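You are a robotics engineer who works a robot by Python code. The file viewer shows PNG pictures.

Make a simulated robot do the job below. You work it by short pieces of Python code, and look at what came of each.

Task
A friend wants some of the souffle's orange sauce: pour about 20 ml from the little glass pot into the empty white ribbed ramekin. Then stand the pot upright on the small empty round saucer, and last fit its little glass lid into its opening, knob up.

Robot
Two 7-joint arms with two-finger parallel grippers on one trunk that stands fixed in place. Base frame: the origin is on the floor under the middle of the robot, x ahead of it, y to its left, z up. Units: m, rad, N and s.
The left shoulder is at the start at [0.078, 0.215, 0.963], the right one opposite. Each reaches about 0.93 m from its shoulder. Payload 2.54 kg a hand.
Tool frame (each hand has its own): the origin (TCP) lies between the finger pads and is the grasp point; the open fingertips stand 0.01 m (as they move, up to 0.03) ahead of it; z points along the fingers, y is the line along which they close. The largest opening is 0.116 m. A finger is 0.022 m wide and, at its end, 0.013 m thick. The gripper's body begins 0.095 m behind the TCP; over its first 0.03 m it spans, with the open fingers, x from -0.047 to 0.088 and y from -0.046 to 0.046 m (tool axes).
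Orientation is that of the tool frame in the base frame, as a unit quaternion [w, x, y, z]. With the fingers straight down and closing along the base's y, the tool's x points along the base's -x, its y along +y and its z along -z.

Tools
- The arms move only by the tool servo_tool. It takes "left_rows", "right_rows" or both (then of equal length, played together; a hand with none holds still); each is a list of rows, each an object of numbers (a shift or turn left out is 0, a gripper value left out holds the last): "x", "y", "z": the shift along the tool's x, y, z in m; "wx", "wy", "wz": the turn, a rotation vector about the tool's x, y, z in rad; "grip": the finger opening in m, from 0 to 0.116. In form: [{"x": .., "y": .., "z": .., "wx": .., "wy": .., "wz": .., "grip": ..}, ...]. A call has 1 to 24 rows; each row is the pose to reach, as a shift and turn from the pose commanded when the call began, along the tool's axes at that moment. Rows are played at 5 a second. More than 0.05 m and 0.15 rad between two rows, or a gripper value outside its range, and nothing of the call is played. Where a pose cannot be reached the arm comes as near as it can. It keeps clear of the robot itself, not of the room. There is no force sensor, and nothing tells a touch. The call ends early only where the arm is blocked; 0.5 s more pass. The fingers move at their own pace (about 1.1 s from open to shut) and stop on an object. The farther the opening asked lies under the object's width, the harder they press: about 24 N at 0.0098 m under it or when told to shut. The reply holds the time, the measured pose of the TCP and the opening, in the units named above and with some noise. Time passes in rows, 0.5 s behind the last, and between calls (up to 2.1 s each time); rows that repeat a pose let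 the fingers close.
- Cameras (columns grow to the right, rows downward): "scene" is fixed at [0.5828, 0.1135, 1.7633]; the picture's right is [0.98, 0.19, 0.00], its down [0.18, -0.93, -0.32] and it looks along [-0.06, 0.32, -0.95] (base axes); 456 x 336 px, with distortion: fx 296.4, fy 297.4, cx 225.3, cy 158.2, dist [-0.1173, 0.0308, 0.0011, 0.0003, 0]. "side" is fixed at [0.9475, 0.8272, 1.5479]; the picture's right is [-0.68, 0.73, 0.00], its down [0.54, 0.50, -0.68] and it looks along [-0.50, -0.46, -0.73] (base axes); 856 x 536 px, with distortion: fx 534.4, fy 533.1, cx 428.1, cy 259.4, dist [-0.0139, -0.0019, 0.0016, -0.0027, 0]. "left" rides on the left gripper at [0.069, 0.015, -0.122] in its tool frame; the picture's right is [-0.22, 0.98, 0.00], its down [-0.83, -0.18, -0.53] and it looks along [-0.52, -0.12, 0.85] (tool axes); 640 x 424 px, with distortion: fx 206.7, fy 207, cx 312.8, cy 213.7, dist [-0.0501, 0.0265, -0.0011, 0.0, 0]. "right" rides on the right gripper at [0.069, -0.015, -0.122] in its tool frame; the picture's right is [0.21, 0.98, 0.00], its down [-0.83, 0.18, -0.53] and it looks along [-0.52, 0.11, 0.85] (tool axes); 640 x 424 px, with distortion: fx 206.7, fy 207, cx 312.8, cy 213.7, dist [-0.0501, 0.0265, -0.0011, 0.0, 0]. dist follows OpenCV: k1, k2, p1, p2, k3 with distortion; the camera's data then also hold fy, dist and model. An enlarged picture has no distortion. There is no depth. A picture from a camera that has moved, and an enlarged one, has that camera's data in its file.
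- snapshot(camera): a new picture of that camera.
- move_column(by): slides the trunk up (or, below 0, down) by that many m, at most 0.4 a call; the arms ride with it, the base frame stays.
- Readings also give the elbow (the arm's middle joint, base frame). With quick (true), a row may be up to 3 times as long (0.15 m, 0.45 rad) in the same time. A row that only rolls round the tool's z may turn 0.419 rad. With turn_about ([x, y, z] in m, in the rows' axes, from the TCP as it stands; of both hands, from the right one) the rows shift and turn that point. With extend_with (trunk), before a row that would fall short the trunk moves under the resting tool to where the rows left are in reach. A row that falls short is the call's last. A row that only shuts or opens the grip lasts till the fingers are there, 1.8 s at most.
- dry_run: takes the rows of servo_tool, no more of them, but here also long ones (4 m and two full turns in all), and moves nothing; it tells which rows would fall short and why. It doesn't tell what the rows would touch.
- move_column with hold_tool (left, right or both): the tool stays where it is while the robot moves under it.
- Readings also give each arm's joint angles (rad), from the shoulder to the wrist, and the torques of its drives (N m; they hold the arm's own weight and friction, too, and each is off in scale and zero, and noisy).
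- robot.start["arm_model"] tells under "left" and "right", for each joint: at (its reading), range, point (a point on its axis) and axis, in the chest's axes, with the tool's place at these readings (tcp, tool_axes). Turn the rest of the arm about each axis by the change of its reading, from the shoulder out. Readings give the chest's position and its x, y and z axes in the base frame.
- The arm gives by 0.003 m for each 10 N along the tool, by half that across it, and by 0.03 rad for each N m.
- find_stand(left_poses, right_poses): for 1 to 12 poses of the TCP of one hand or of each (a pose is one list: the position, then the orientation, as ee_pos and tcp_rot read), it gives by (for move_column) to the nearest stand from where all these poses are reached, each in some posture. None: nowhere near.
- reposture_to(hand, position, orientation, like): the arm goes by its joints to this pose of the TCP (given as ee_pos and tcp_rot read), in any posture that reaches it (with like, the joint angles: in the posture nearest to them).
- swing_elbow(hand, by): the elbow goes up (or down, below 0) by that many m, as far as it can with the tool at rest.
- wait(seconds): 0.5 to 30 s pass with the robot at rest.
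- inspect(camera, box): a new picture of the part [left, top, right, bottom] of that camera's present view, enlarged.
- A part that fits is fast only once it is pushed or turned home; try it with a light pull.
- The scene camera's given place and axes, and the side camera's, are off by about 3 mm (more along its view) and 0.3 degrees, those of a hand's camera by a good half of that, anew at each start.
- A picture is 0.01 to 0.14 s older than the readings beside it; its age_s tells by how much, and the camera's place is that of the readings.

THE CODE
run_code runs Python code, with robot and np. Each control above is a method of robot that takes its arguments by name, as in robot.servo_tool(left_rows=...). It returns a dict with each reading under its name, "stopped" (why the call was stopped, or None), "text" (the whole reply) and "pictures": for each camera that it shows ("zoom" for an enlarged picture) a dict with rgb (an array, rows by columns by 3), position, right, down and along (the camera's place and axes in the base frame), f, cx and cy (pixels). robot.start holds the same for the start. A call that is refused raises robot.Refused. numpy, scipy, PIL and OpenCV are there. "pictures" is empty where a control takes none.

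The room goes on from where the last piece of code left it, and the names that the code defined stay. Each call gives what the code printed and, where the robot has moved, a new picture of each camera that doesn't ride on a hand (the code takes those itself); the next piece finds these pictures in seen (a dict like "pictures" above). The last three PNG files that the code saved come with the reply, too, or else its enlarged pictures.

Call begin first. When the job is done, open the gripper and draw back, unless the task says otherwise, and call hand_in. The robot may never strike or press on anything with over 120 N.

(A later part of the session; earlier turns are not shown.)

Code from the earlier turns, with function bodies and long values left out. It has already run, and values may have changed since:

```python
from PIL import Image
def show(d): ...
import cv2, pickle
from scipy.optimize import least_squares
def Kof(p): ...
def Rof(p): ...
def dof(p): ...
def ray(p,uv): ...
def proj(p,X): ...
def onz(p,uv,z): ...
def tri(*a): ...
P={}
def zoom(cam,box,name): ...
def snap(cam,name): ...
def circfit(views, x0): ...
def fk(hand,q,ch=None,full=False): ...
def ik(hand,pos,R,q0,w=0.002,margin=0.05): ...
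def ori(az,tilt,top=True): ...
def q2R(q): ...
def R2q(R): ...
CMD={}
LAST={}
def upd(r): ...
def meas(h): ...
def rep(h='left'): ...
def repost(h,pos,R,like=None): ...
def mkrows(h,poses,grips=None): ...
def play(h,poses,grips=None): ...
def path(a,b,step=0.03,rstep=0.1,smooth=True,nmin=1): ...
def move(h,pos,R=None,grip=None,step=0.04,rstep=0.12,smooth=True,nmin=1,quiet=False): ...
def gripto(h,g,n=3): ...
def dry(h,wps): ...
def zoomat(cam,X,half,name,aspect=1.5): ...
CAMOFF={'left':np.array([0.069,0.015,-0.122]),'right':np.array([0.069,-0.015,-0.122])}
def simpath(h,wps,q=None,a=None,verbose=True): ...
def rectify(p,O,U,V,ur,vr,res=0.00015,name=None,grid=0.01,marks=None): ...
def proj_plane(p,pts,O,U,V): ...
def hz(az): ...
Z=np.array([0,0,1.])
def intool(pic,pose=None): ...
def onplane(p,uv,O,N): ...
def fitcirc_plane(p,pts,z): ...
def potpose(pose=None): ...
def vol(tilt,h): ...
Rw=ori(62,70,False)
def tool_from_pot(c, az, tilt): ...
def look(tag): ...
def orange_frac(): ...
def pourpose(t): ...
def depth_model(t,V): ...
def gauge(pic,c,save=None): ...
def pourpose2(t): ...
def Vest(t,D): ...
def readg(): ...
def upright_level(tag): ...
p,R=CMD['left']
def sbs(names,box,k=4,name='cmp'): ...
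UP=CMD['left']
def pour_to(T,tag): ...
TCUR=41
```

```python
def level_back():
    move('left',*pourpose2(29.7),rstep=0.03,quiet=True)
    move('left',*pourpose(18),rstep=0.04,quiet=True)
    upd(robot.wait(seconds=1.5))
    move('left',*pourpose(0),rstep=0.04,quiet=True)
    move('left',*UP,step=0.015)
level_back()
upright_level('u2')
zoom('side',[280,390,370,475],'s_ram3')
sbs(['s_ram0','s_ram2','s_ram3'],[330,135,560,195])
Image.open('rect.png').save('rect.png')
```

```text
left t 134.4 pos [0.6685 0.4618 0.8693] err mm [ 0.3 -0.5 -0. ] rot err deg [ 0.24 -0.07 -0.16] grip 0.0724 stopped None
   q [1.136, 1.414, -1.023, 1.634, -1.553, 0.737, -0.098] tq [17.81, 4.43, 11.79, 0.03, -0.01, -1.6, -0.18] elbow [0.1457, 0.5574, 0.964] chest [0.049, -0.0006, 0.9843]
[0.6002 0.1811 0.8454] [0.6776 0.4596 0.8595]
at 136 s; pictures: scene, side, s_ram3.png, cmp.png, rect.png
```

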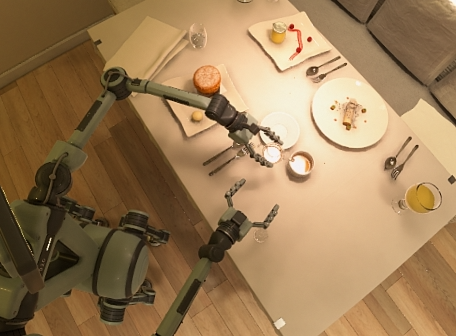

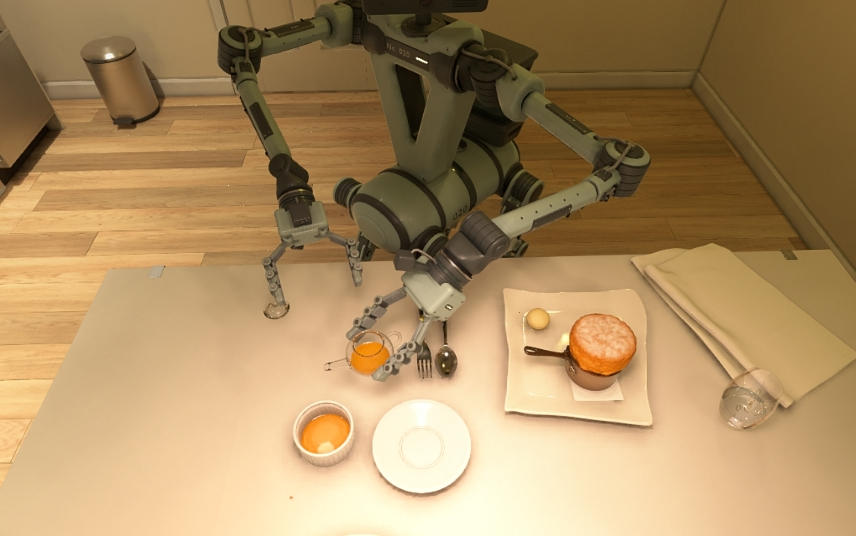

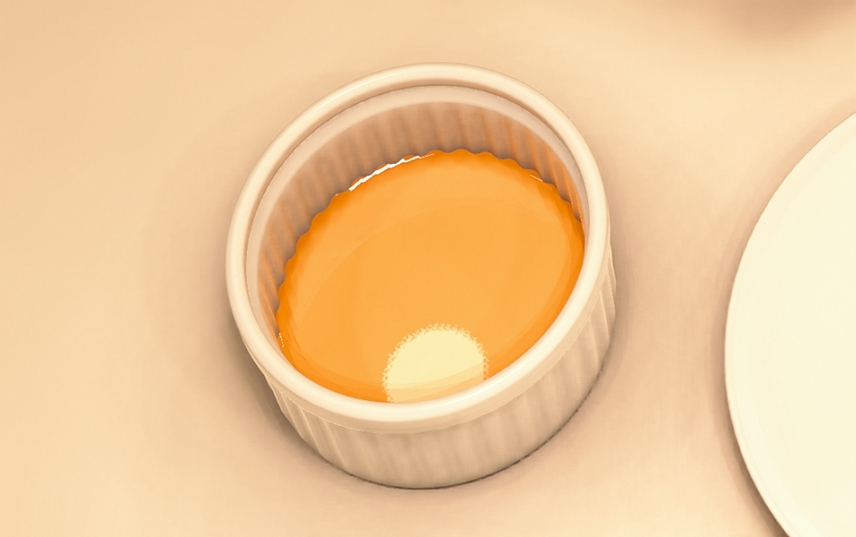

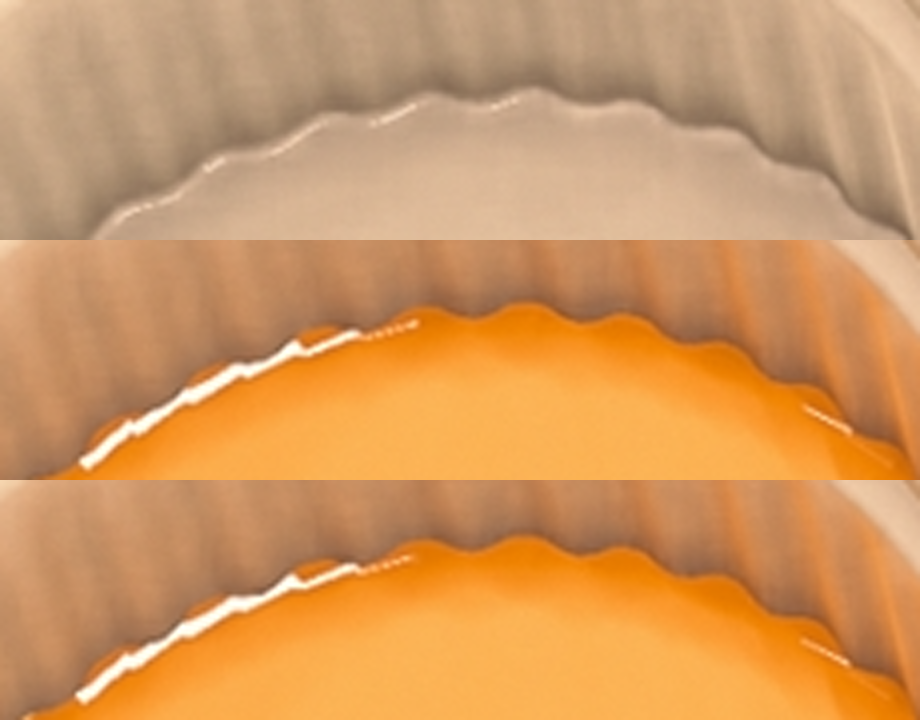

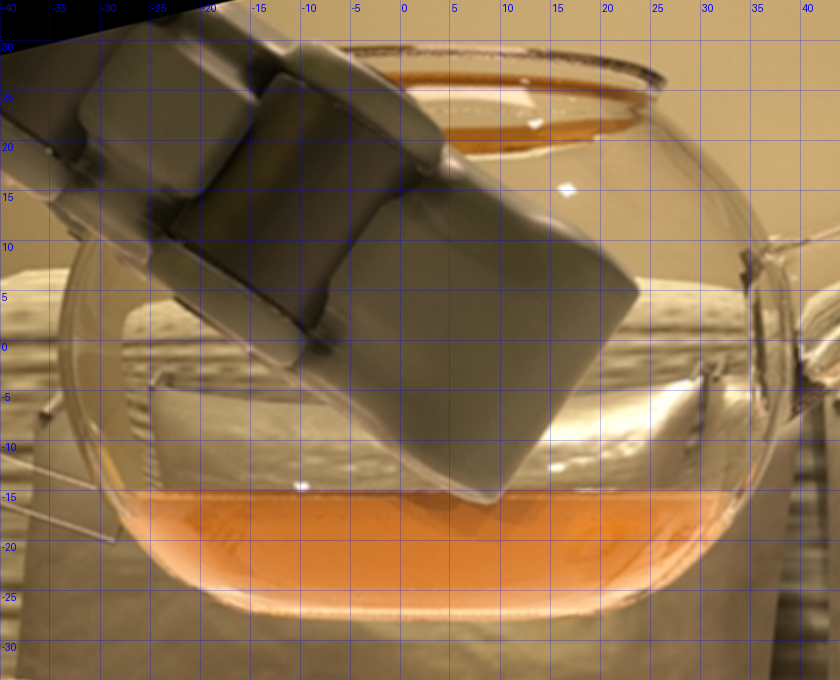

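```python
pour_to(44,'f'); TCUR=44
level_back()
upright_level('u3')
zoom('side',[280,390,370,475],'s_ram4')
sbs(['s_ram0','s_ram3','s_ram4'],[330,135,560,195])
Image.open('rect.png').save('rect.png')
```

```text
time 148.9 tilt 42.3 -17.2 -32.0 D 14.8 out 22.6 47459
time 152.6 tilt 44.1 -18.7 -32.9 D 14.2 out 23.8 47713
left t 152.6 pos [0.7138 0.4875 0.8626] err mm [-0.2 -0.6  0.6] rot err deg [ 0.08  0.11 -0.12] grip 0.0724 stopped None
   q [1.625, 0.749, -1.204, 0.66, -1.801, 1.669, -0.375] tq [30.23, -0.25, 5.88, 2.65, -0.06, -0.35, -0.07] elbow [0.3456, 0.4405, 1.0071] chest [0.0491, -0.0006, 0.9843]
tilt 44.12645506699501 roll 0.0538413498504257
left t 163.2 pos [0.6669 0.4634 0.8684] err mm [-1.3  1.1 -0.9] rot err deg [0.24 0.34 0.2 ] grip 0.0724 stopped None
   q [1.103, 1.412, -0.984, 1.635, -1.562, 0.745, -0.091] tq [18.96, 5.13, 12.69, -0.24, -0.02, -1.54, -0.08] elbow [0.1451, 0.5543, 0.9658] chest [0.049, -0.0006, 0.9843]
[0.6002 0.1811 0.8454] [0.676  0.4609 0.8588]
at 165 s; pictures: scene, side, s_ram4.png, cmp.png, rect.png
```

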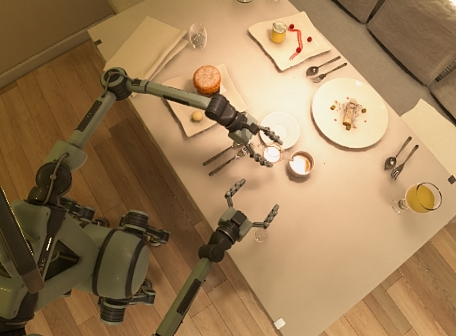

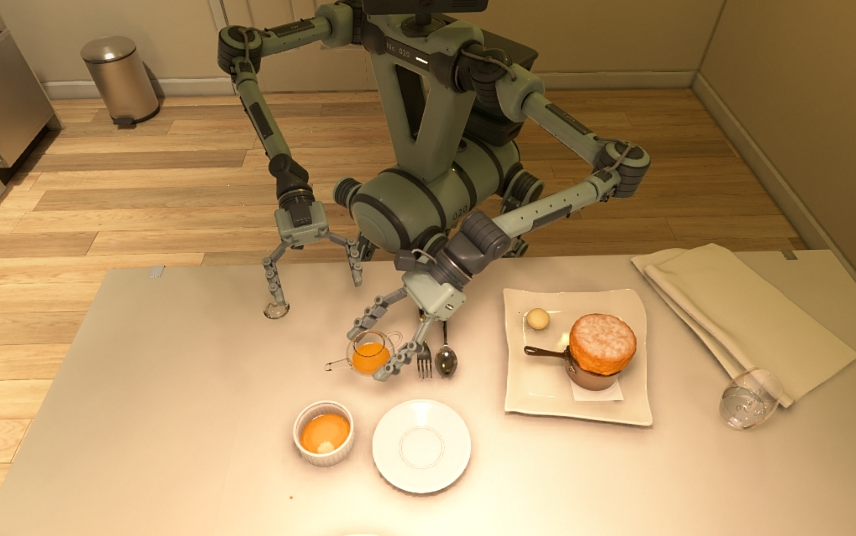

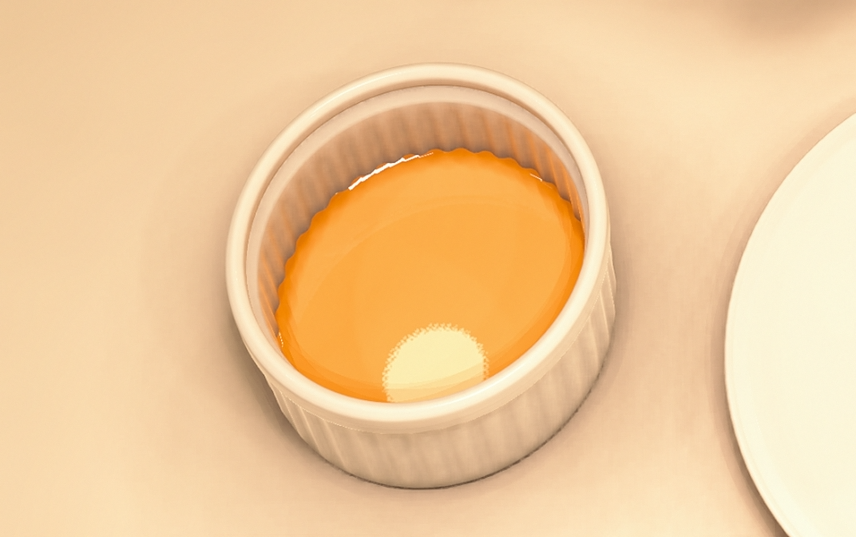

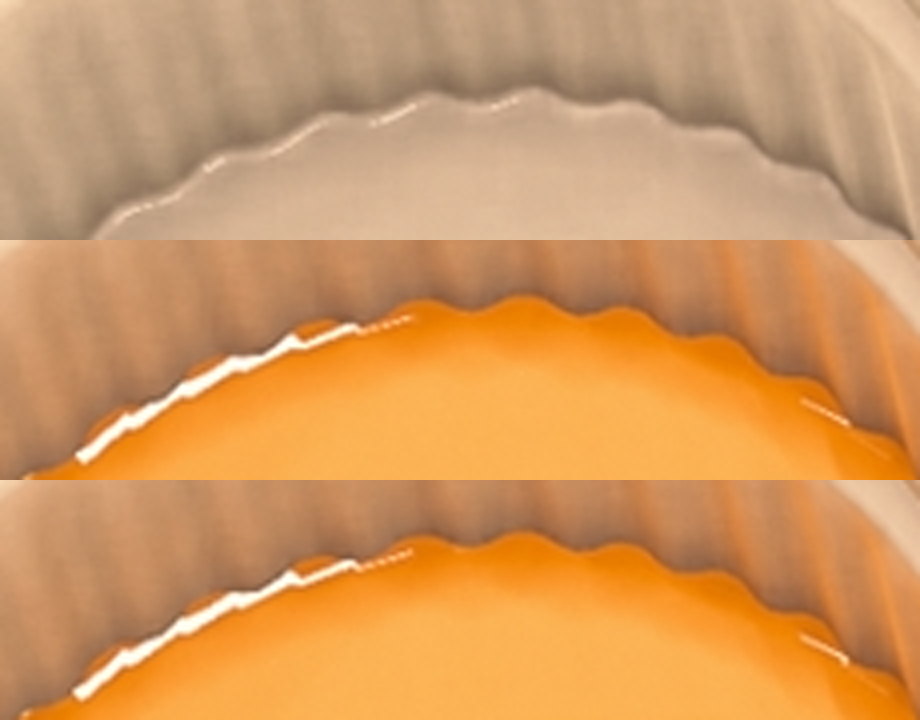

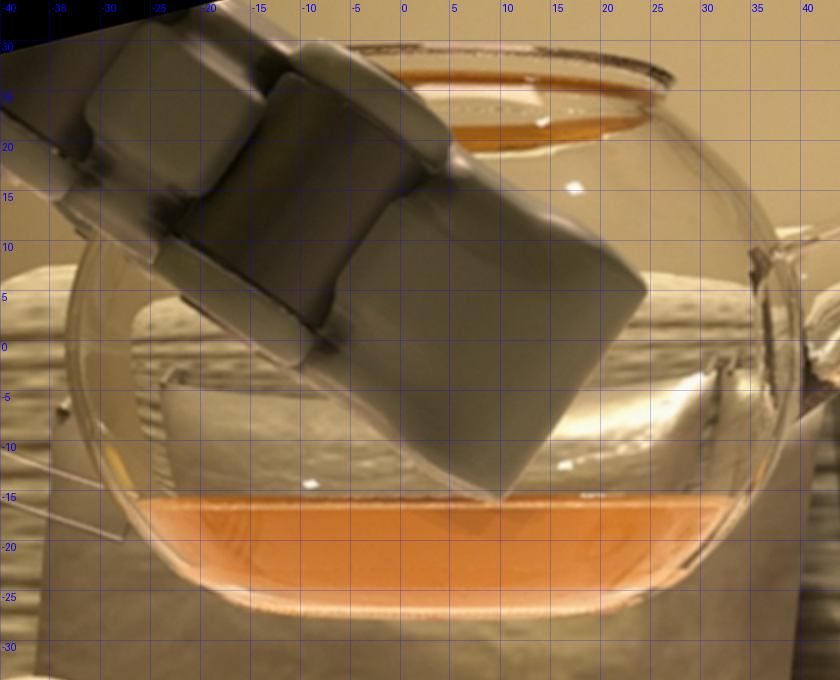

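```python
SAU=np.array([.699,.585,.757])
zoomat('left',SAU,75,'l_s1',aspect=1.3)
move('left',*tool_from_pot([.62,.53,.87],20,0),step=0.02,rstep=0.06)
upd(robot.wait(seconds=0.5))
zoomat('right',SAU,34,'r_s')
zoomat('left',SAU,75,'l_s2',aspect=1.3)
```

```text
left t 168.2 pos [0.6111 0.5264 0.8798] err mm [-0.4 -0.5  0.5] rot err deg [ 0.14  0.02 -0.07] grip 0.0724 stopped None
   q [1.075, 1.539, -0.981, 1.911, -2.264, 0.977, 0.909] tq [15.45, 5.29, 12.1, -0.68, -1.03, -0.97, -0.04] elbow [0.1073, 0.5646, 0.985] chest [0.0491, -0.0005, 0.9843]
at 169 s; pictures: scene, side, l_s1.png, r_s.png, l_s2.png
```

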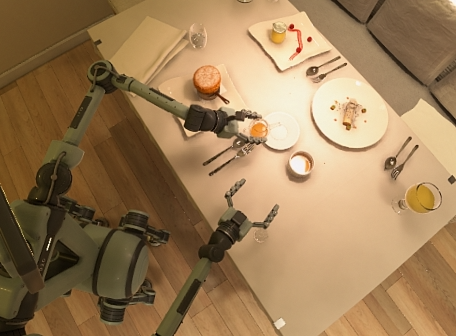

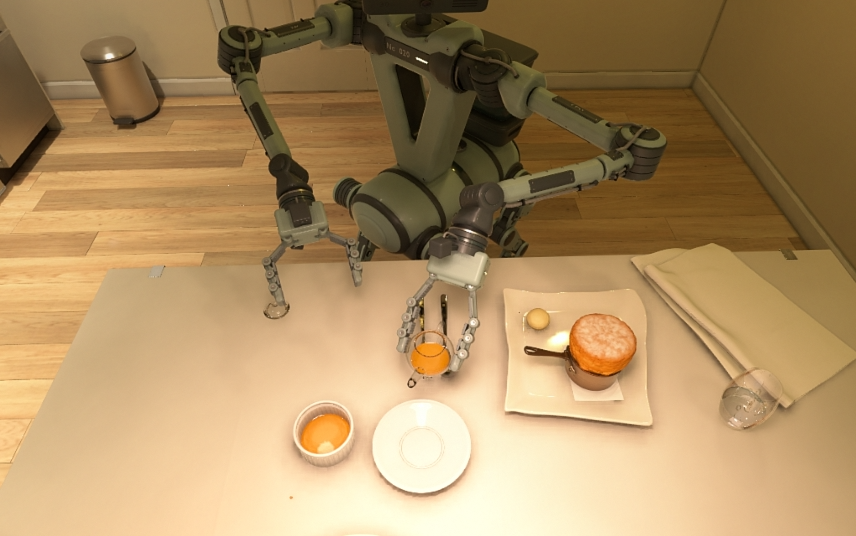

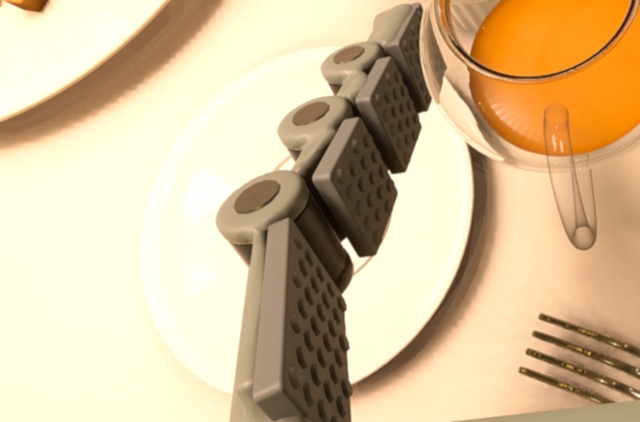

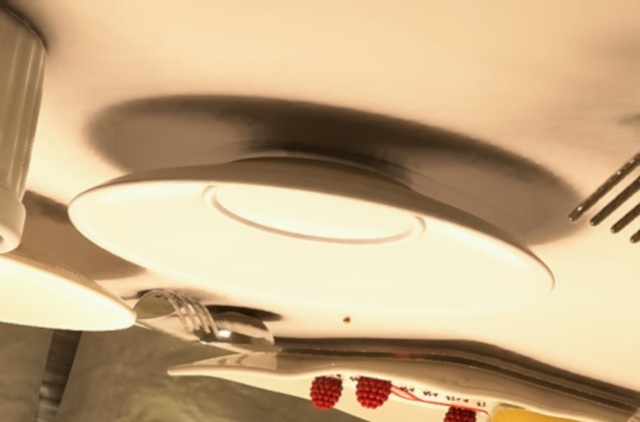

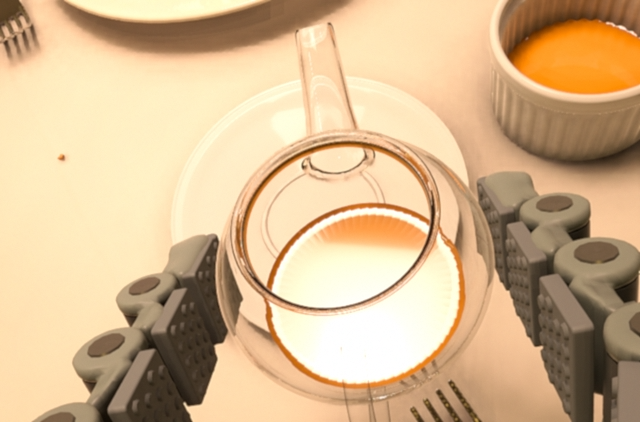

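```python
def circfit2(views,x0):
    th=np.linspace(0,2*np.pi,720)
    def res(x):
        C=np.c_[x[0]+x[3]*np.cos(th),x[1]+x[3]*np.sin(th),np.full_like(th,x[2])]; out=[]
        for p,pts in views:
            uv=proj(p,C); sc=np.linalg.norm(np.array(p['position'])-x[:3])/p['f']*1000
            for q in pts:
                d=np.linalg.norm(uv-q,axis=1); i=min(np.argmin(d),718); tg=uv[i+1]-uv[i]; tg/=np.linalg.norm(tg)
                e=np.array(q)-uv[i]; out.append((e[0]*tg[1]-e[1]*tg[0])*sc)
        return out
    s=least_squares(res,x0,x_scale=0.001,diff_step=1e-4); return s.x,round(float(np.std(s.fun)),2)
v_l1=(P['l_s1'],[(143,255),(165,160),(230,80),(300,50),(473,200),(460,265),(420,330),(170,345)])
v_l2=(P['l_s2'],[(171,215),(195,145),(250,98),(380,82),(440,120),(468,175)])
v_r=(P['r_s'],[(68,210),(554,284),(170,171),(280,175),(440,210),(520,250),(110,252)])
print('rim L',circfit2([v_l1,v_l2],[.699,.585,.77,.074]))
print('rim L+R',circfit2([v_l1,v_l2,v_r],[.699,.585,.77,.074]))
w_r=(P['r_s'],[(203,195),(425,226),(250,228),(320,241),(390,243)])
w_s=(P['s_ram'],[(497,278),(685,278),(590,190),(590,368)])
print('well outer R+side',circfit2([w_r,w_s],[.699,.585,.76,.034]))
wi_r=(P['r_s'],[(216,196),(413,224),(260,225),(320,237),(380,238)])
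wi_s=(P['s_ram'],[(506,278),(676,278),(590,199),(590,358)])
print('well inner R+side',circfit2([wi_r,wi_s],[.699,.585,.76,.031]))
rectify(P['r_s'],[.699,.585,0],hz(-14),Z,(-.085,.085),(.725,.80),name='rect',res=0.00018,grid=0.005)
```

```text
rim L (array([0.7021, 0.5884, 0.7657, 0.0775]), 0.99)
rim L+R (array([0.7024, 0.5879, 0.7665, 0.0773]), 1.67)
well outer R+side (array([0.7   , 0.585 , 0.758 , 0.0342]), 0.8)
well inner R+side (array([0.6999, 0.5849, 0.7574, 0.0306]), 0.71)
at 169 s; pictures: rect.png
```

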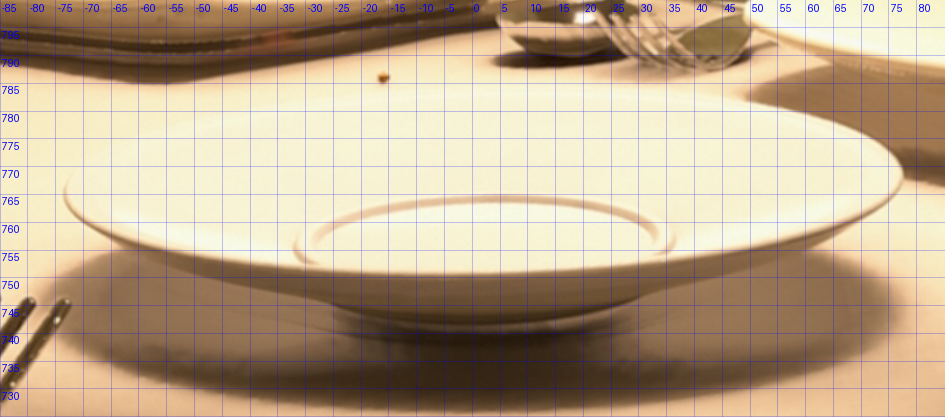

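```python
SAU=np.array([.700,.586,.7565]); AZS=20
move('left',*tool_from_pot(SAU+[0,0,.07],AZS,0),step=0.02)
move('left',*tool_from_pot(SAU+[0,0,.034],AZS,0),step=0.008)
def look_s():
    zoomat('right',SAU+[0,0,.02],34,'r_s')
    rectify(P['r_s'],SAU*[1,1,0],hz(-14),Z,(-.085,.085),(.735,.825),name='rect',res=0.00018,grid=0.005)
    zoom('side',[360,375,485,500],'s_s')
    zoom('scene',[250,105,310,155],'c_s')
look_s()
```

```text
left t 170.7 pos [0.69   0.5843 0.8359] err mm [-1.5  1.4  0.1] rot err deg [ 0.14  0.02 -0.07] grip 0.0724 stopped None
   q [1.063, 1.323, -0.988, 1.517, -2.257, 0.841, 0.702] tq [20.19, 6.22, 11.8, 1.49, -0.84, -1.37, -0.01] elbow [0.1726, 0.552, 0.9489] chest [0.0491, -0.0005, 0.9843]
left t 172.7 pos [0.6915 0.5833 0.8   ] err mm [-0.   0.4  0.2] rot err deg [ 0.12  0.12 -0.06] grip 0.0724 stopped None
   q [0.998, 1.314, -1.004, 1.508, -2.313, 0.771, 0.761] tq [20.98, 6.49, 11.74, 0.95, -0.8, -1.07, 0.01] elbow [0.1689, 0.5476, 0.9369] chest [0.0491, -0.0006, 0.9843]
at 173 s; pictures: scene, side, rect.png, s_s.png, c_s.png
```

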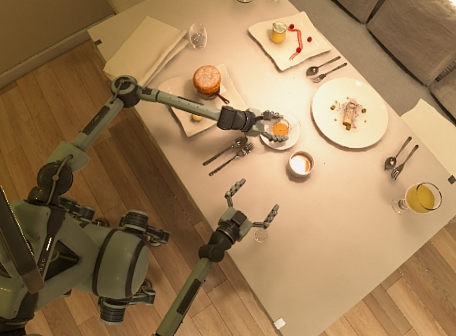

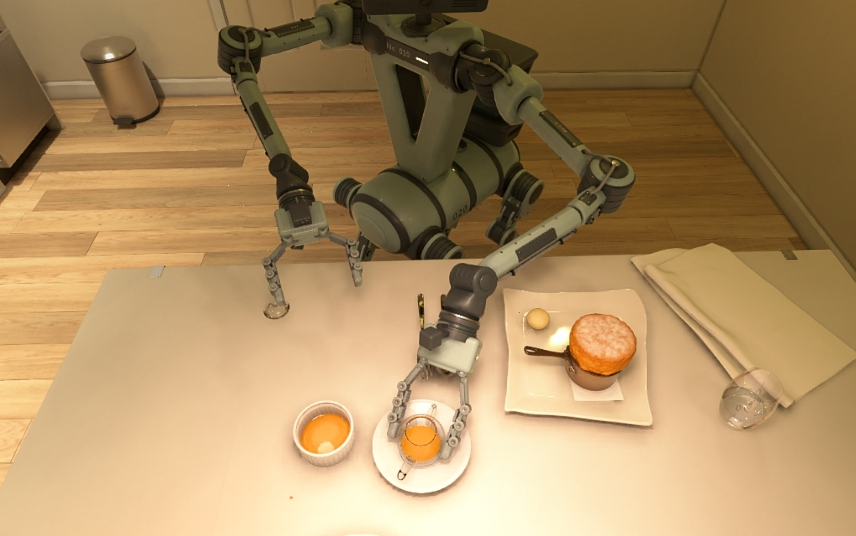

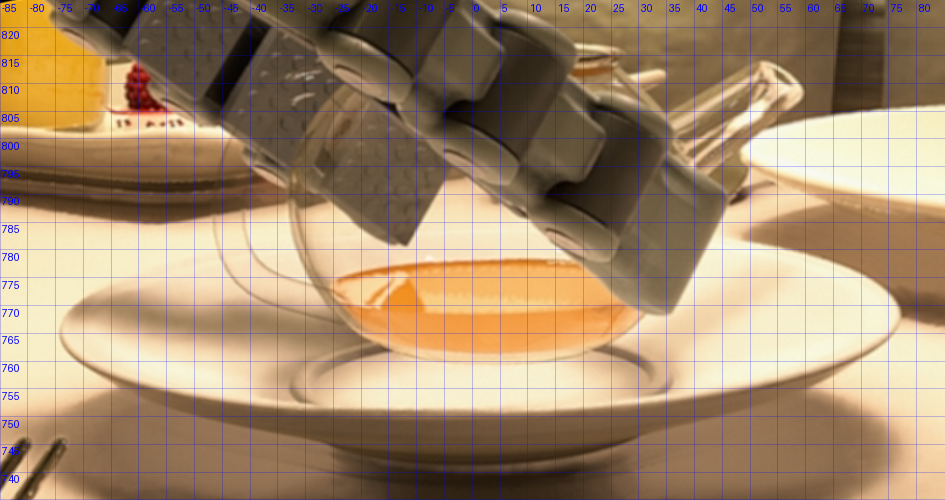

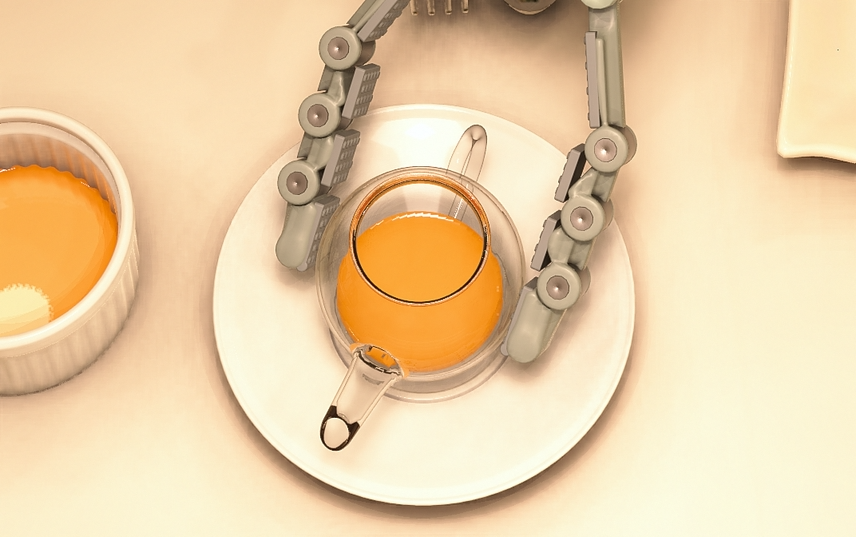

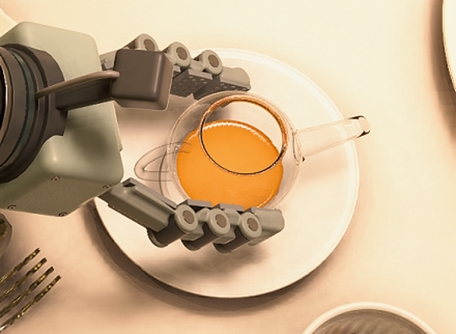

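```python
a=onz(P['s_s'],(420,240),.8175);b=onz(P['s_ram'],(590.5,278.5),.758);print(a,b,a-b)
a2=onz(P['c_s'],(244,136),.8175);b2=onz(P['c_ram'],(183.5,106.5),.758);print(a2,b2,a2-b2)
d=-((a-b)+(a2-b2))/2; d[2]=0; print(d)
SAUc=SAU+np.clip(d,-.003,.003)
ref=None
for h in (0.0315,0.030,0.0285,0.027):
    move('left',*tool_from_pot(SAUc+[0,0,h],AZS,0),step=0.002,quiet=True)
    upd(robot.wait(seconds=0.5))
    print(h,CMD['left'][0],LAST['left_ee_pos'],LAST['left_joint torques'])
    zoom('right',[295,85,397,153],'r_h%d'%(h*1e4))
look_s()
```

```text
[0.7019 0.5861 0.8175] [0.7003 0.5857 0.758 ] [0.0016 0.0004 0.0595]
[0.6968 0.5892 0.8175] [0.6947 0.59   0.758 ] [ 0.0021 -0.0008  0.0595]
[-0.0019  0.0002  0.    ]
0.0315 [0.6897 0.5831 0.7973] [0.6893, 0.5839, 0.7972] [20.42, 6.77, 11.79, 1.06, -0.77, -1.17, -0.06]
0.03 [0.6897 0.5831 0.7958] [0.6892, 0.5836, 0.7952] [20.49, 6.58, 12.02, 1.21, -0.79, -1.15, -0.02]
0.0285 [0.6897 0.5831 0.7943] [0.6902, 0.5827, 0.7943] [20.13, 6.54, 11.94, 1.29, -0.73, -1.21, -0.1]
0.027 [0.6897 0.5831 0.7928] [0.6903, 0.5828, 0.7941] [19.91, 6.53, 11.8, 1.3, -0.73, -1.15, -0.03]
at 177 s; pictures: scene, side, rect.png, s_s.png, c_s.png
```

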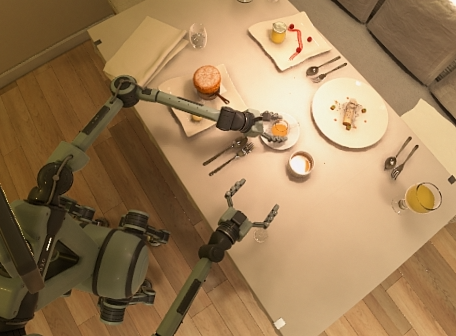

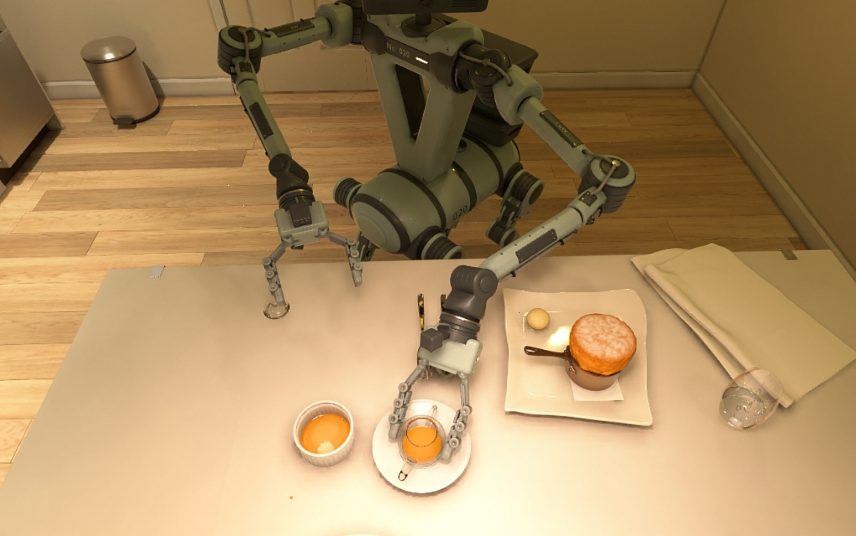

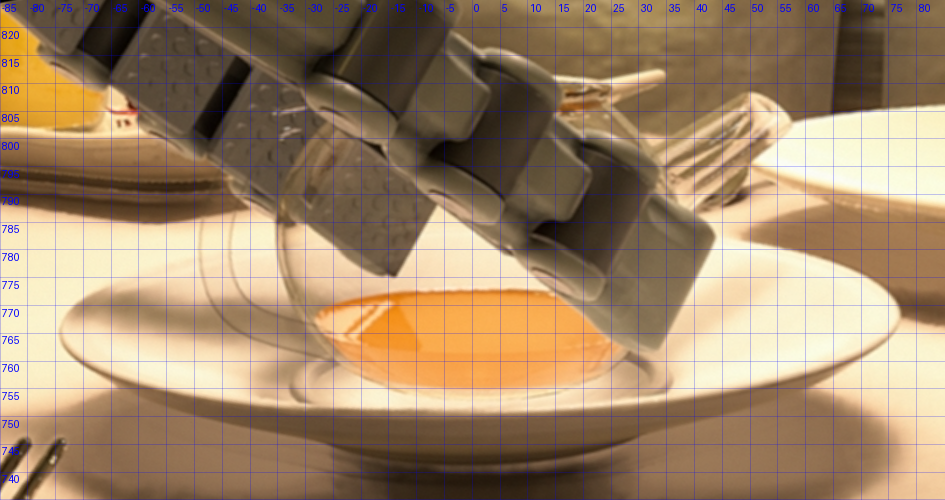

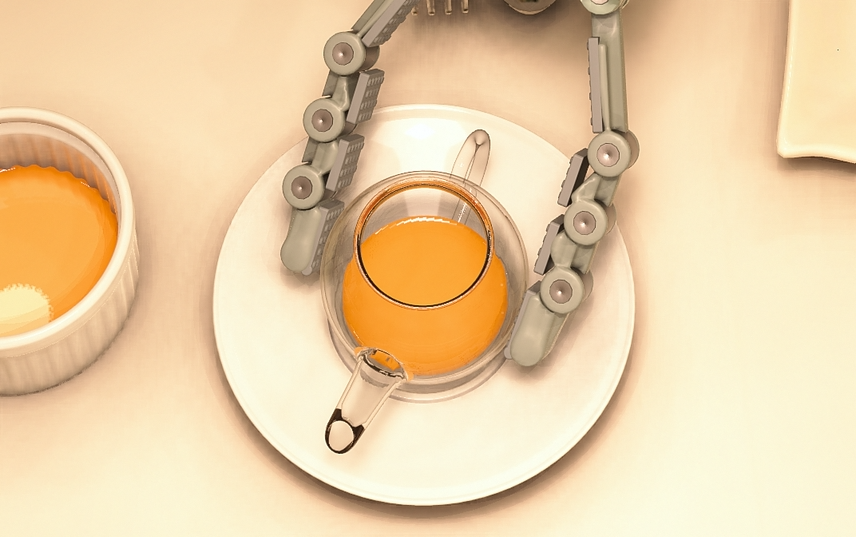

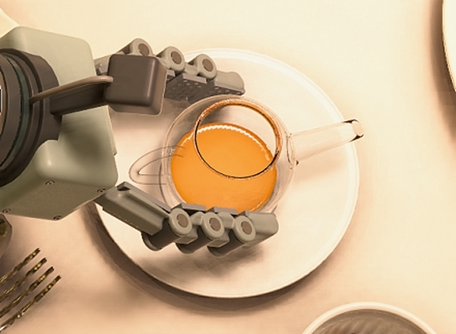

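```python
for h in (0.0257,):
    move('left',*tool_from_pot(SAUc+[0,0,h],AZS,0),step=0.002,quiet=True)
    for k in range(2):
        upd(robot.wait(seconds=0.5))
        print(h,CMD['left'][0],LAST['left_ee_pos'],LAST['left_joint torques'])
    zoom('right',[295,85,397,153],'r_h%d'%(h*1e4))
names=[k for k in P if k.startswith('r_h')];print(names)
def shift(a,b,box):
    A=cv2.cvtColor(P[a]['rgb'],cv2.COLOR_RGB2GRAY).astype(np.float32)[box[1]:box[3],box[0]:box[2]];B=cv2.cvtColor(P[b]['rgb'],cv2.COLOR_RGB2GRAY).astype(np.float32)[box[1]:box[3],box[0]:box[2]]
    W=np.eye(2,3,dtype=np.float32);_,W=cv2.findTransformECC(A,B,W,cv2.MOTION_TRANSLATION);return W[:,2]
for a,b in zip(names,names[1:]): print(a,b,shift(a,b,[220,250,400,380]))
```

```text
0.0257 [0.6897 0.5831 0.7915] [0.6894, 0.5828, 0.792] [17.25, 5.67, 9.56, 1.11, -0.38, -0.72, -0.08]
0.0257 [0.6897 0.5831 0.7915] [0.6894, 0.5827, 0.792] [17.1, 6.0, 9.91, 1.46, -0.43, -0.73, -0.03]
['r_h315', 'r_h300', 'r_h285', 'r_h270', 'r_h257']
r_h315 r_h300 [ 0.1151 -1.315 ]
r_h300 r_h285 [ 0.4361 -1.6966]
r_h285 r_h270 [-0.1749 -0.256 ]
r_h270 r_h257 [ 2.8414 -0.0652]
at 179 s; pictures: scene, side, r_h257.png
```

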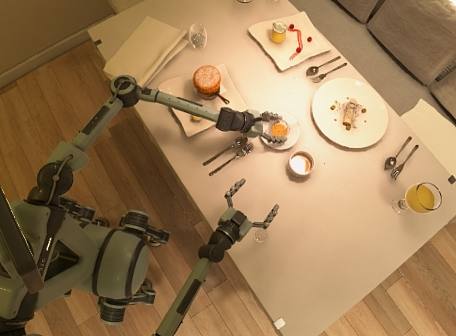

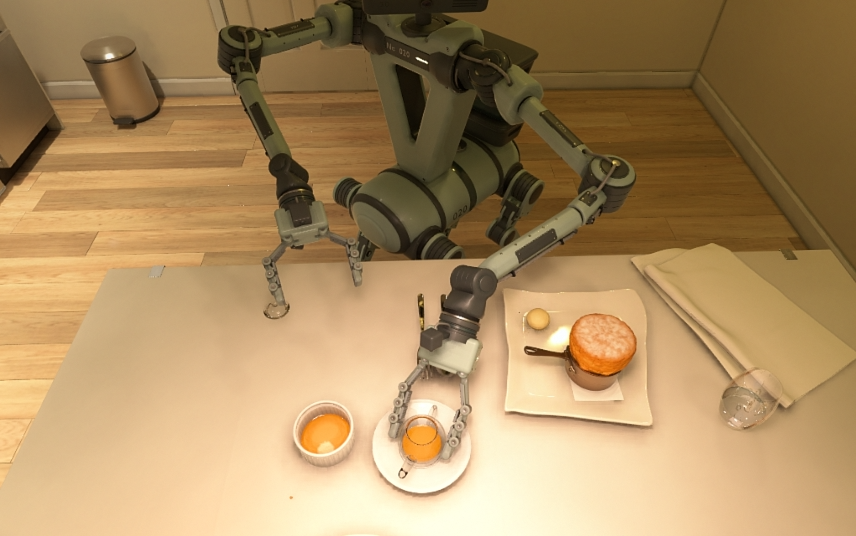

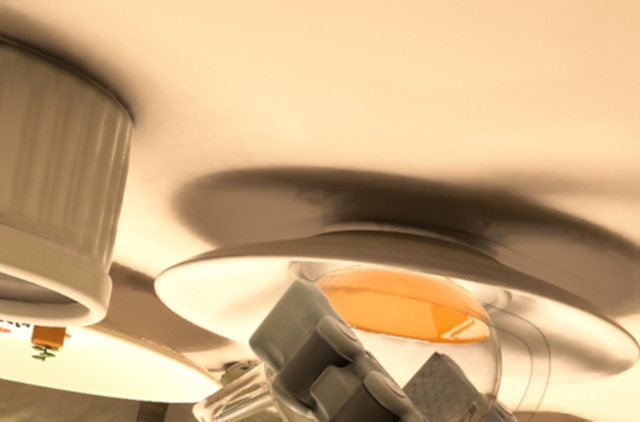

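```python
p,R=CMD['left']
play('left',[(p+[0,0,.0005],R)]*7,[0.069,0.073,0.077,0.082,0.087,0.092,0.092]);rep()
move('left',p-R[:,2]*0.03+[0,0,.006],R,step=0.008,quiet=True)
move('left',p-R[:,2]*0.07+[0,0,.03],R,step=0.02)
look_s()
```

```text
left t 181.4 pos [0.6906 0.5836 0.7917] err mm [ 0.9  0.5 -0.3] rot err deg [ 0.06 -0.15 -0.11] grip 0.0921 stopped None
   q [0.977, 1.319, -1.007, 1.515, -2.33, 0.752, 0.787] tq [19.07, 6.74, 11.44, 0.71, -0.7, -1.04, -0.05] elbow [0.1705, 0.5514, 0.9373] chest [0.049, -0.0006, 0.9843]
left t 184.6 pos [0.6361 0.5628 0.86  ] err mm [ 0.3 -0.7 -1.7] rot err deg [ 0.06 -0.15 -0.11] grip 0.092 stopped None
   q [1.005, 1.492, -0.942, 1.761, -2.246, 0.885, 0.82] tq [16.27, 5.98, 11.62, -0.24, -0.73, -0.97, -0.09] elbow [0.1189, 0.5614, 0.9692] chest [0.049, -0.0006, 0.9843]
at 185 s; pictures: scene, side, rect.png, s_s.png, c_s.png
```

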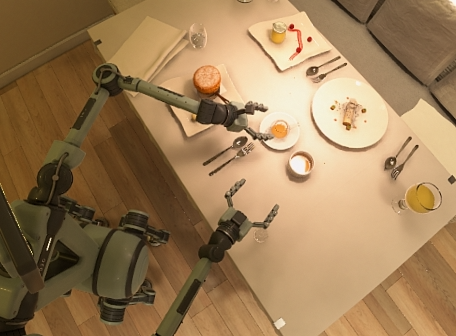

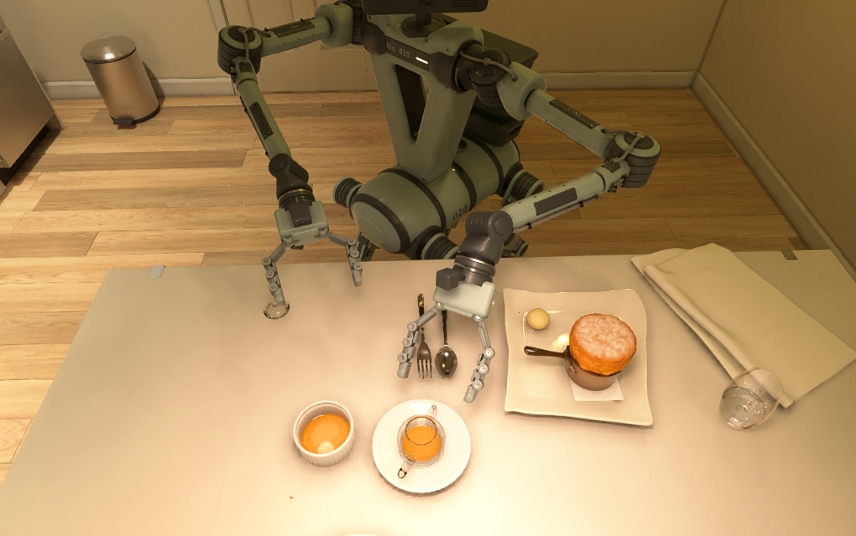

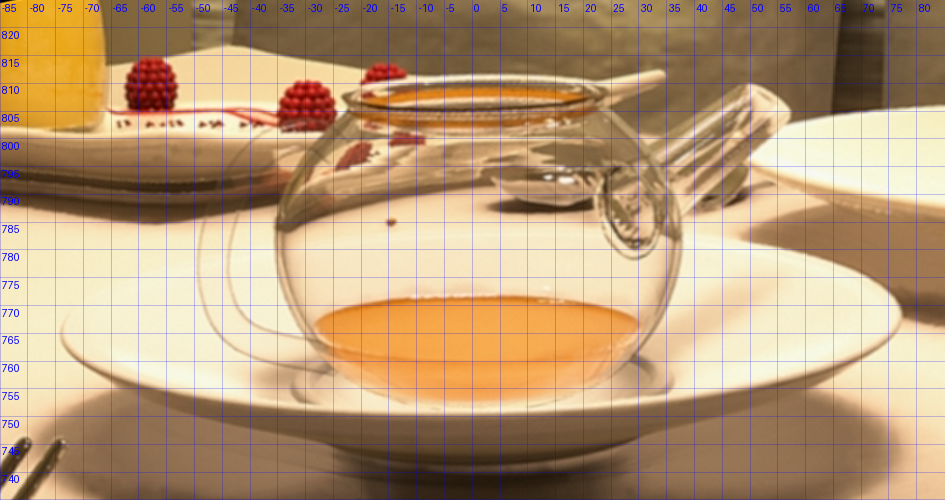

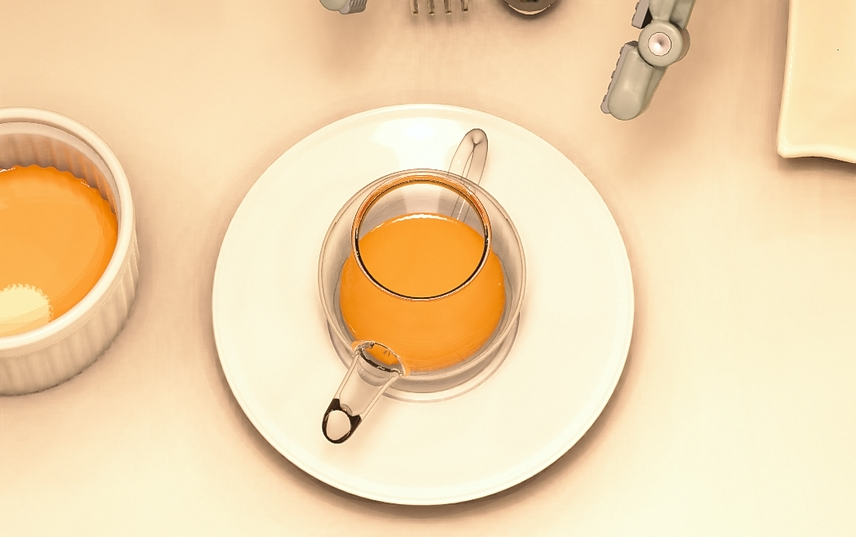

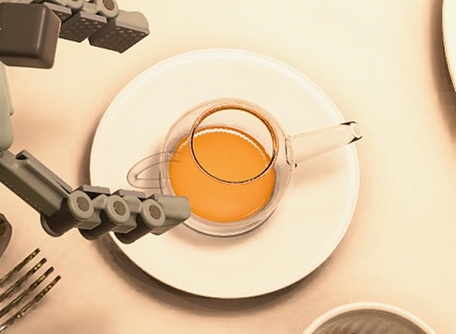

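```python
LID=np.array([.688,.205,.765])
Rw2=ori(58,78,False); tp2=np.array([.555,-0.0,.78])-Rw2@CAMOFF['right']; print(tp2)
wps=[(CMD['right'][0]+[-.02,-.03,.04],Rw),(tp2+[0,0,.07],Rw2),(tp2,Rw2)]
simpath('right',wps); dry('right',wps)
wl=[(np.array([.66,.57,.90]),ori(30,45)),(np.array([.69,.58,.875]),ori(30,20))]
simpath('left',wl); dry('left',wl)
```

```text
[0.6131 0.1213 0.8221]
   [ 1.9075  0.0791 -1.9273  1.4577 -2.2997  0.1917 -1.9722] 0.0 [ 0.411  -0.2248  1.0716  0.528   0.0841  0.9885]
   [ 1.6022  0.5905 -1.6695  1.8866 -2.7056  0.3057 -1.9653] 0.0 [ 0.3797 -0.3941  0.97    0.4913 -0.0736  0.941 ]
   [ 1.3462  0.5845 -1.5627  1.8529 -2.8123  0.2997 -2.077 ] 0.0 [ 0.3733 -0.3922  0.8952  0.4913 -0.0736  0.871 ]
every row is in reach
   [ 1.2772  1.2375 -0.8895  1.5266 -2.2103  1.3674  0.7022] 0.0 [0.2053 0.5399 0.9371 0.5161 0.4869 1.0661]
   [ 1.5367  0.8868 -0.947   0.8397 -2.1392  1.6595  0.3429] 0.0 [0.312  0.4753 0.9662 0.6204 0.5398 1.0958]
every row is in reach
at 185 s; pictures: scene, side
```

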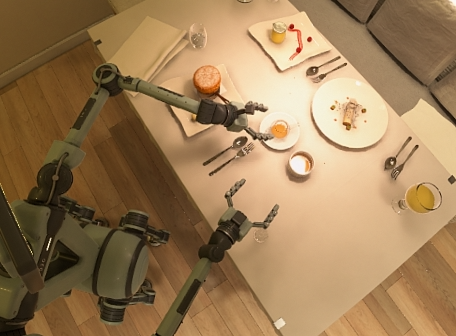

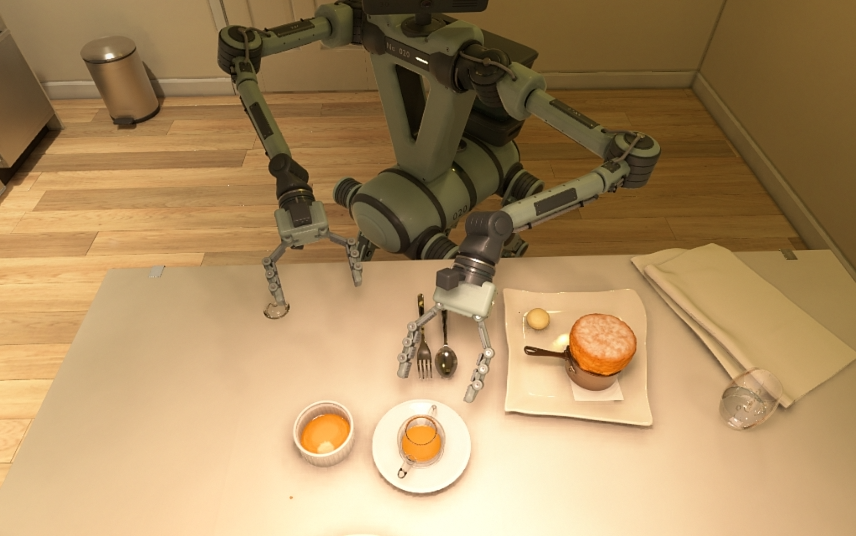

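```python
for w in wps[:2]: move('right',*w,quiet=True)
move('right',*wps[2],step=0.02)
for w in wl: move('left',*w,step=0.025,rstep=0.08)
upd(robot.wait(seconds=0.5))
zoomat('right',LID,34,'r_lid')
rectify(P['r_lid'],LID*[1,1,0],hz(-33),Z,(-.04,.04),(.74,.792),name='rect',res=0.00009,grid=0.005)
RIM=np.array([.699,.586,.809])
zoomat('left',RIM,50,'l_rim')
```

```text
right t 188.9 pos [0.6137 0.1221 0.822 ] err mm [ 0.6  0.8 -0.1] rot err deg [-0.3   0.    0.14] grip 0.1159 stopped None
   q [1.159, 0.567, -1.395, 1.831, -2.618, 0.328, -2.426] tq [15.45, -1.08, 10.13, 3.46, -0.49, -1.16, 0.07] elbow [0.3613, -0.3874, 0.8651] chest [0.048, -0.0001, 0.9848]
left t 190.4 pos [0.6592 0.5694 0.9005] err mm [-0.8 -0.6  0.5] rot err deg [0.   0.05 0.25] grip 0.0919 stopped None
   q [1.22, 1.251, -0.887, 1.546, -2.222, 1.326, 0.735] tq [20.76, 3.86, 9.94, 1.68, -0.85, -0.89, -0.03] elbow [0.1991, 0.5413, 0.9527] chest [0.048, -0.0002, 0.9848]
left t 192.5 pos [0.6896 0.5809 0.8749] err mm [-0.4  0.9 -0.1] rot err deg [ 0.15 -0.11  0.03] grip 0.0919 stopped None
   q [1.477, 0.906, -0.93, 0.883, -2.133, 1.63, 0.367] tq [26.53, 0.88, 6.68, 3.12, -0.41, -0.64, -0.12] elbow [0.3039, 0.481, 0.9754] chest [0.048, -0.0001, 0.9848]
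at 193 s; pictures: scene, side, r_lid.png, rect.png, l_rim.png
```

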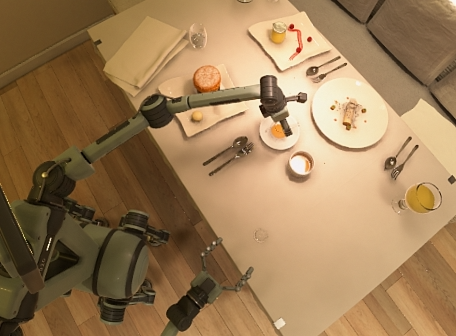

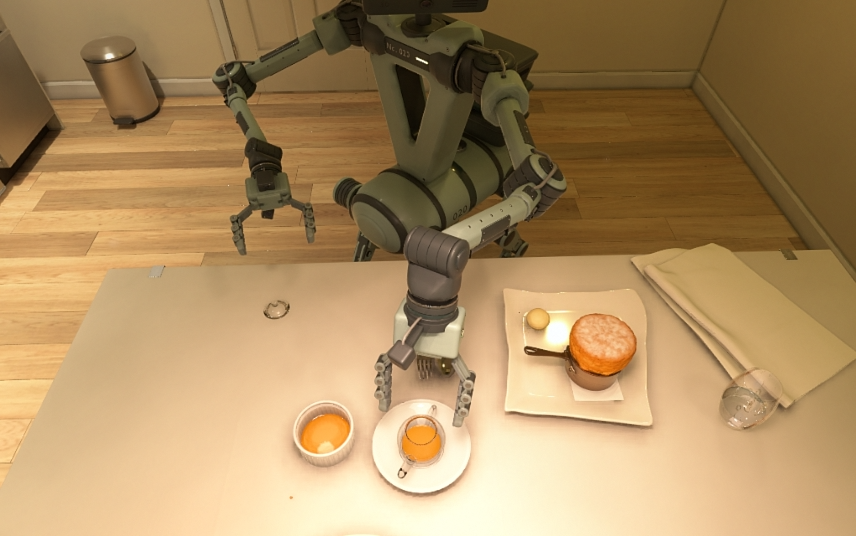

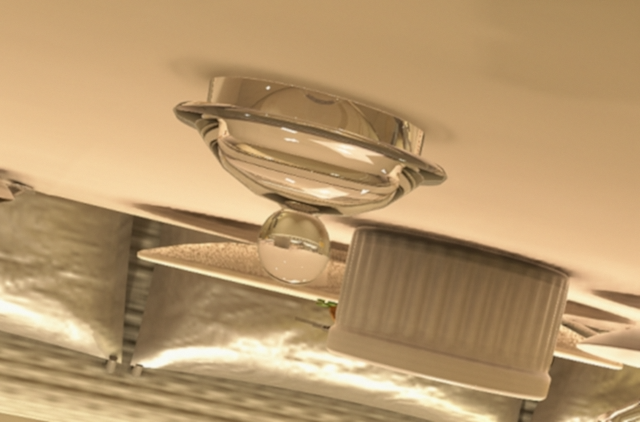

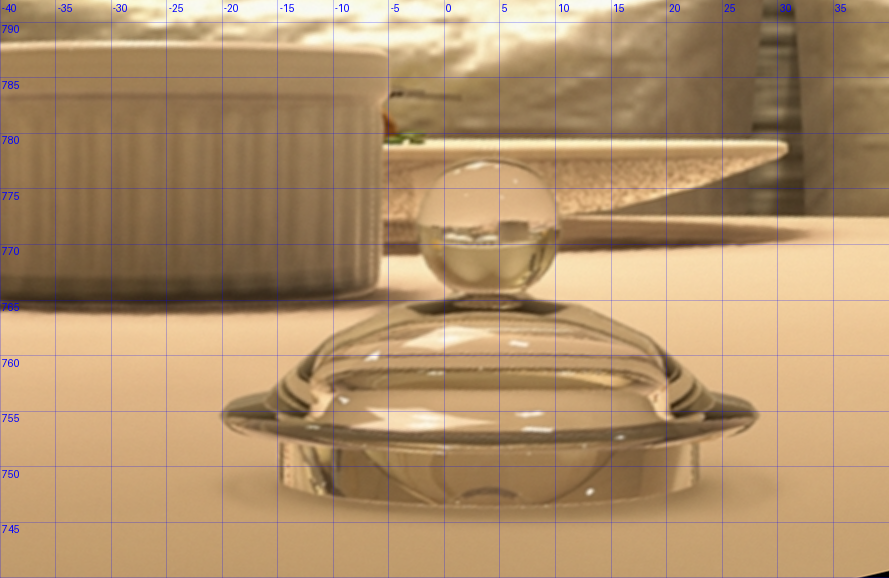

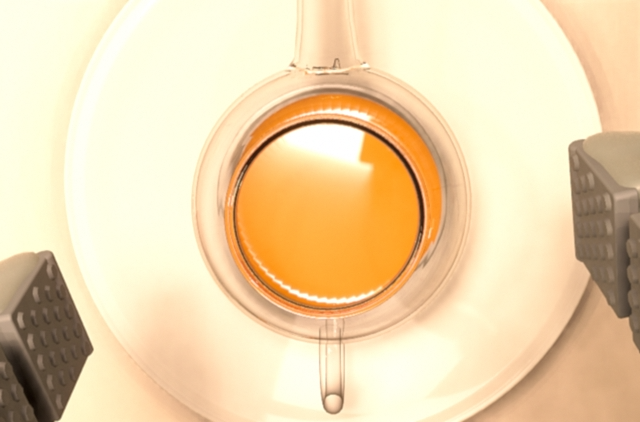

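```python
rectify(P['l_rim'],RIM,hz(30),hz(120),(-.04,.04),(-.04,.04),name='rect2',res=0.00012,grid=0.005)
print(P['l_rim']['position'])
Rl=ori(30,15)
KNOB=np.array([.689,.204,.7725])
wl=[(np.array([.67,.55,.92]),ori(30,20)),(np.array([.67,.35,.92]),ori(30,17)),(KNOB-Rl[:,2]*0.10,Rl),(KNOB-Rl[:,2]*0.027,Rl)]
simpath('left',wl); dry('left',wl)
```

```text
[0.7165 0.5775 1.0124]
   [ 1.5723  0.9145 -0.9211  0.9909 -2.1315  1.7894  0.4298] 0.0 [0.3042 0.4818 0.9749 0.6004 0.5098 1.1408]
   [ 1.5509  0.7452 -0.9744  1.3089 -2.0303  1.9571  0.9044] 0.0 [0.3466 0.4394 0.9684 0.6105 0.3156 1.1447]
   [ 1.4948  0.5156 -1.0527  1.3937 -2.0104  1.9557  1.2324] 0.0 [0.3909 0.3717 0.9486 0.6139 0.1606 1.0961]
   [ 1.3905  0.5387 -1.0926  1.3805 -2.0679  1.829   1.2096] 0.0 [0.3842 0.3786 0.916  0.6303 0.1701 1.0256]
every row is in reach
at 193 s; pictures: scene, side, rect2.png
```

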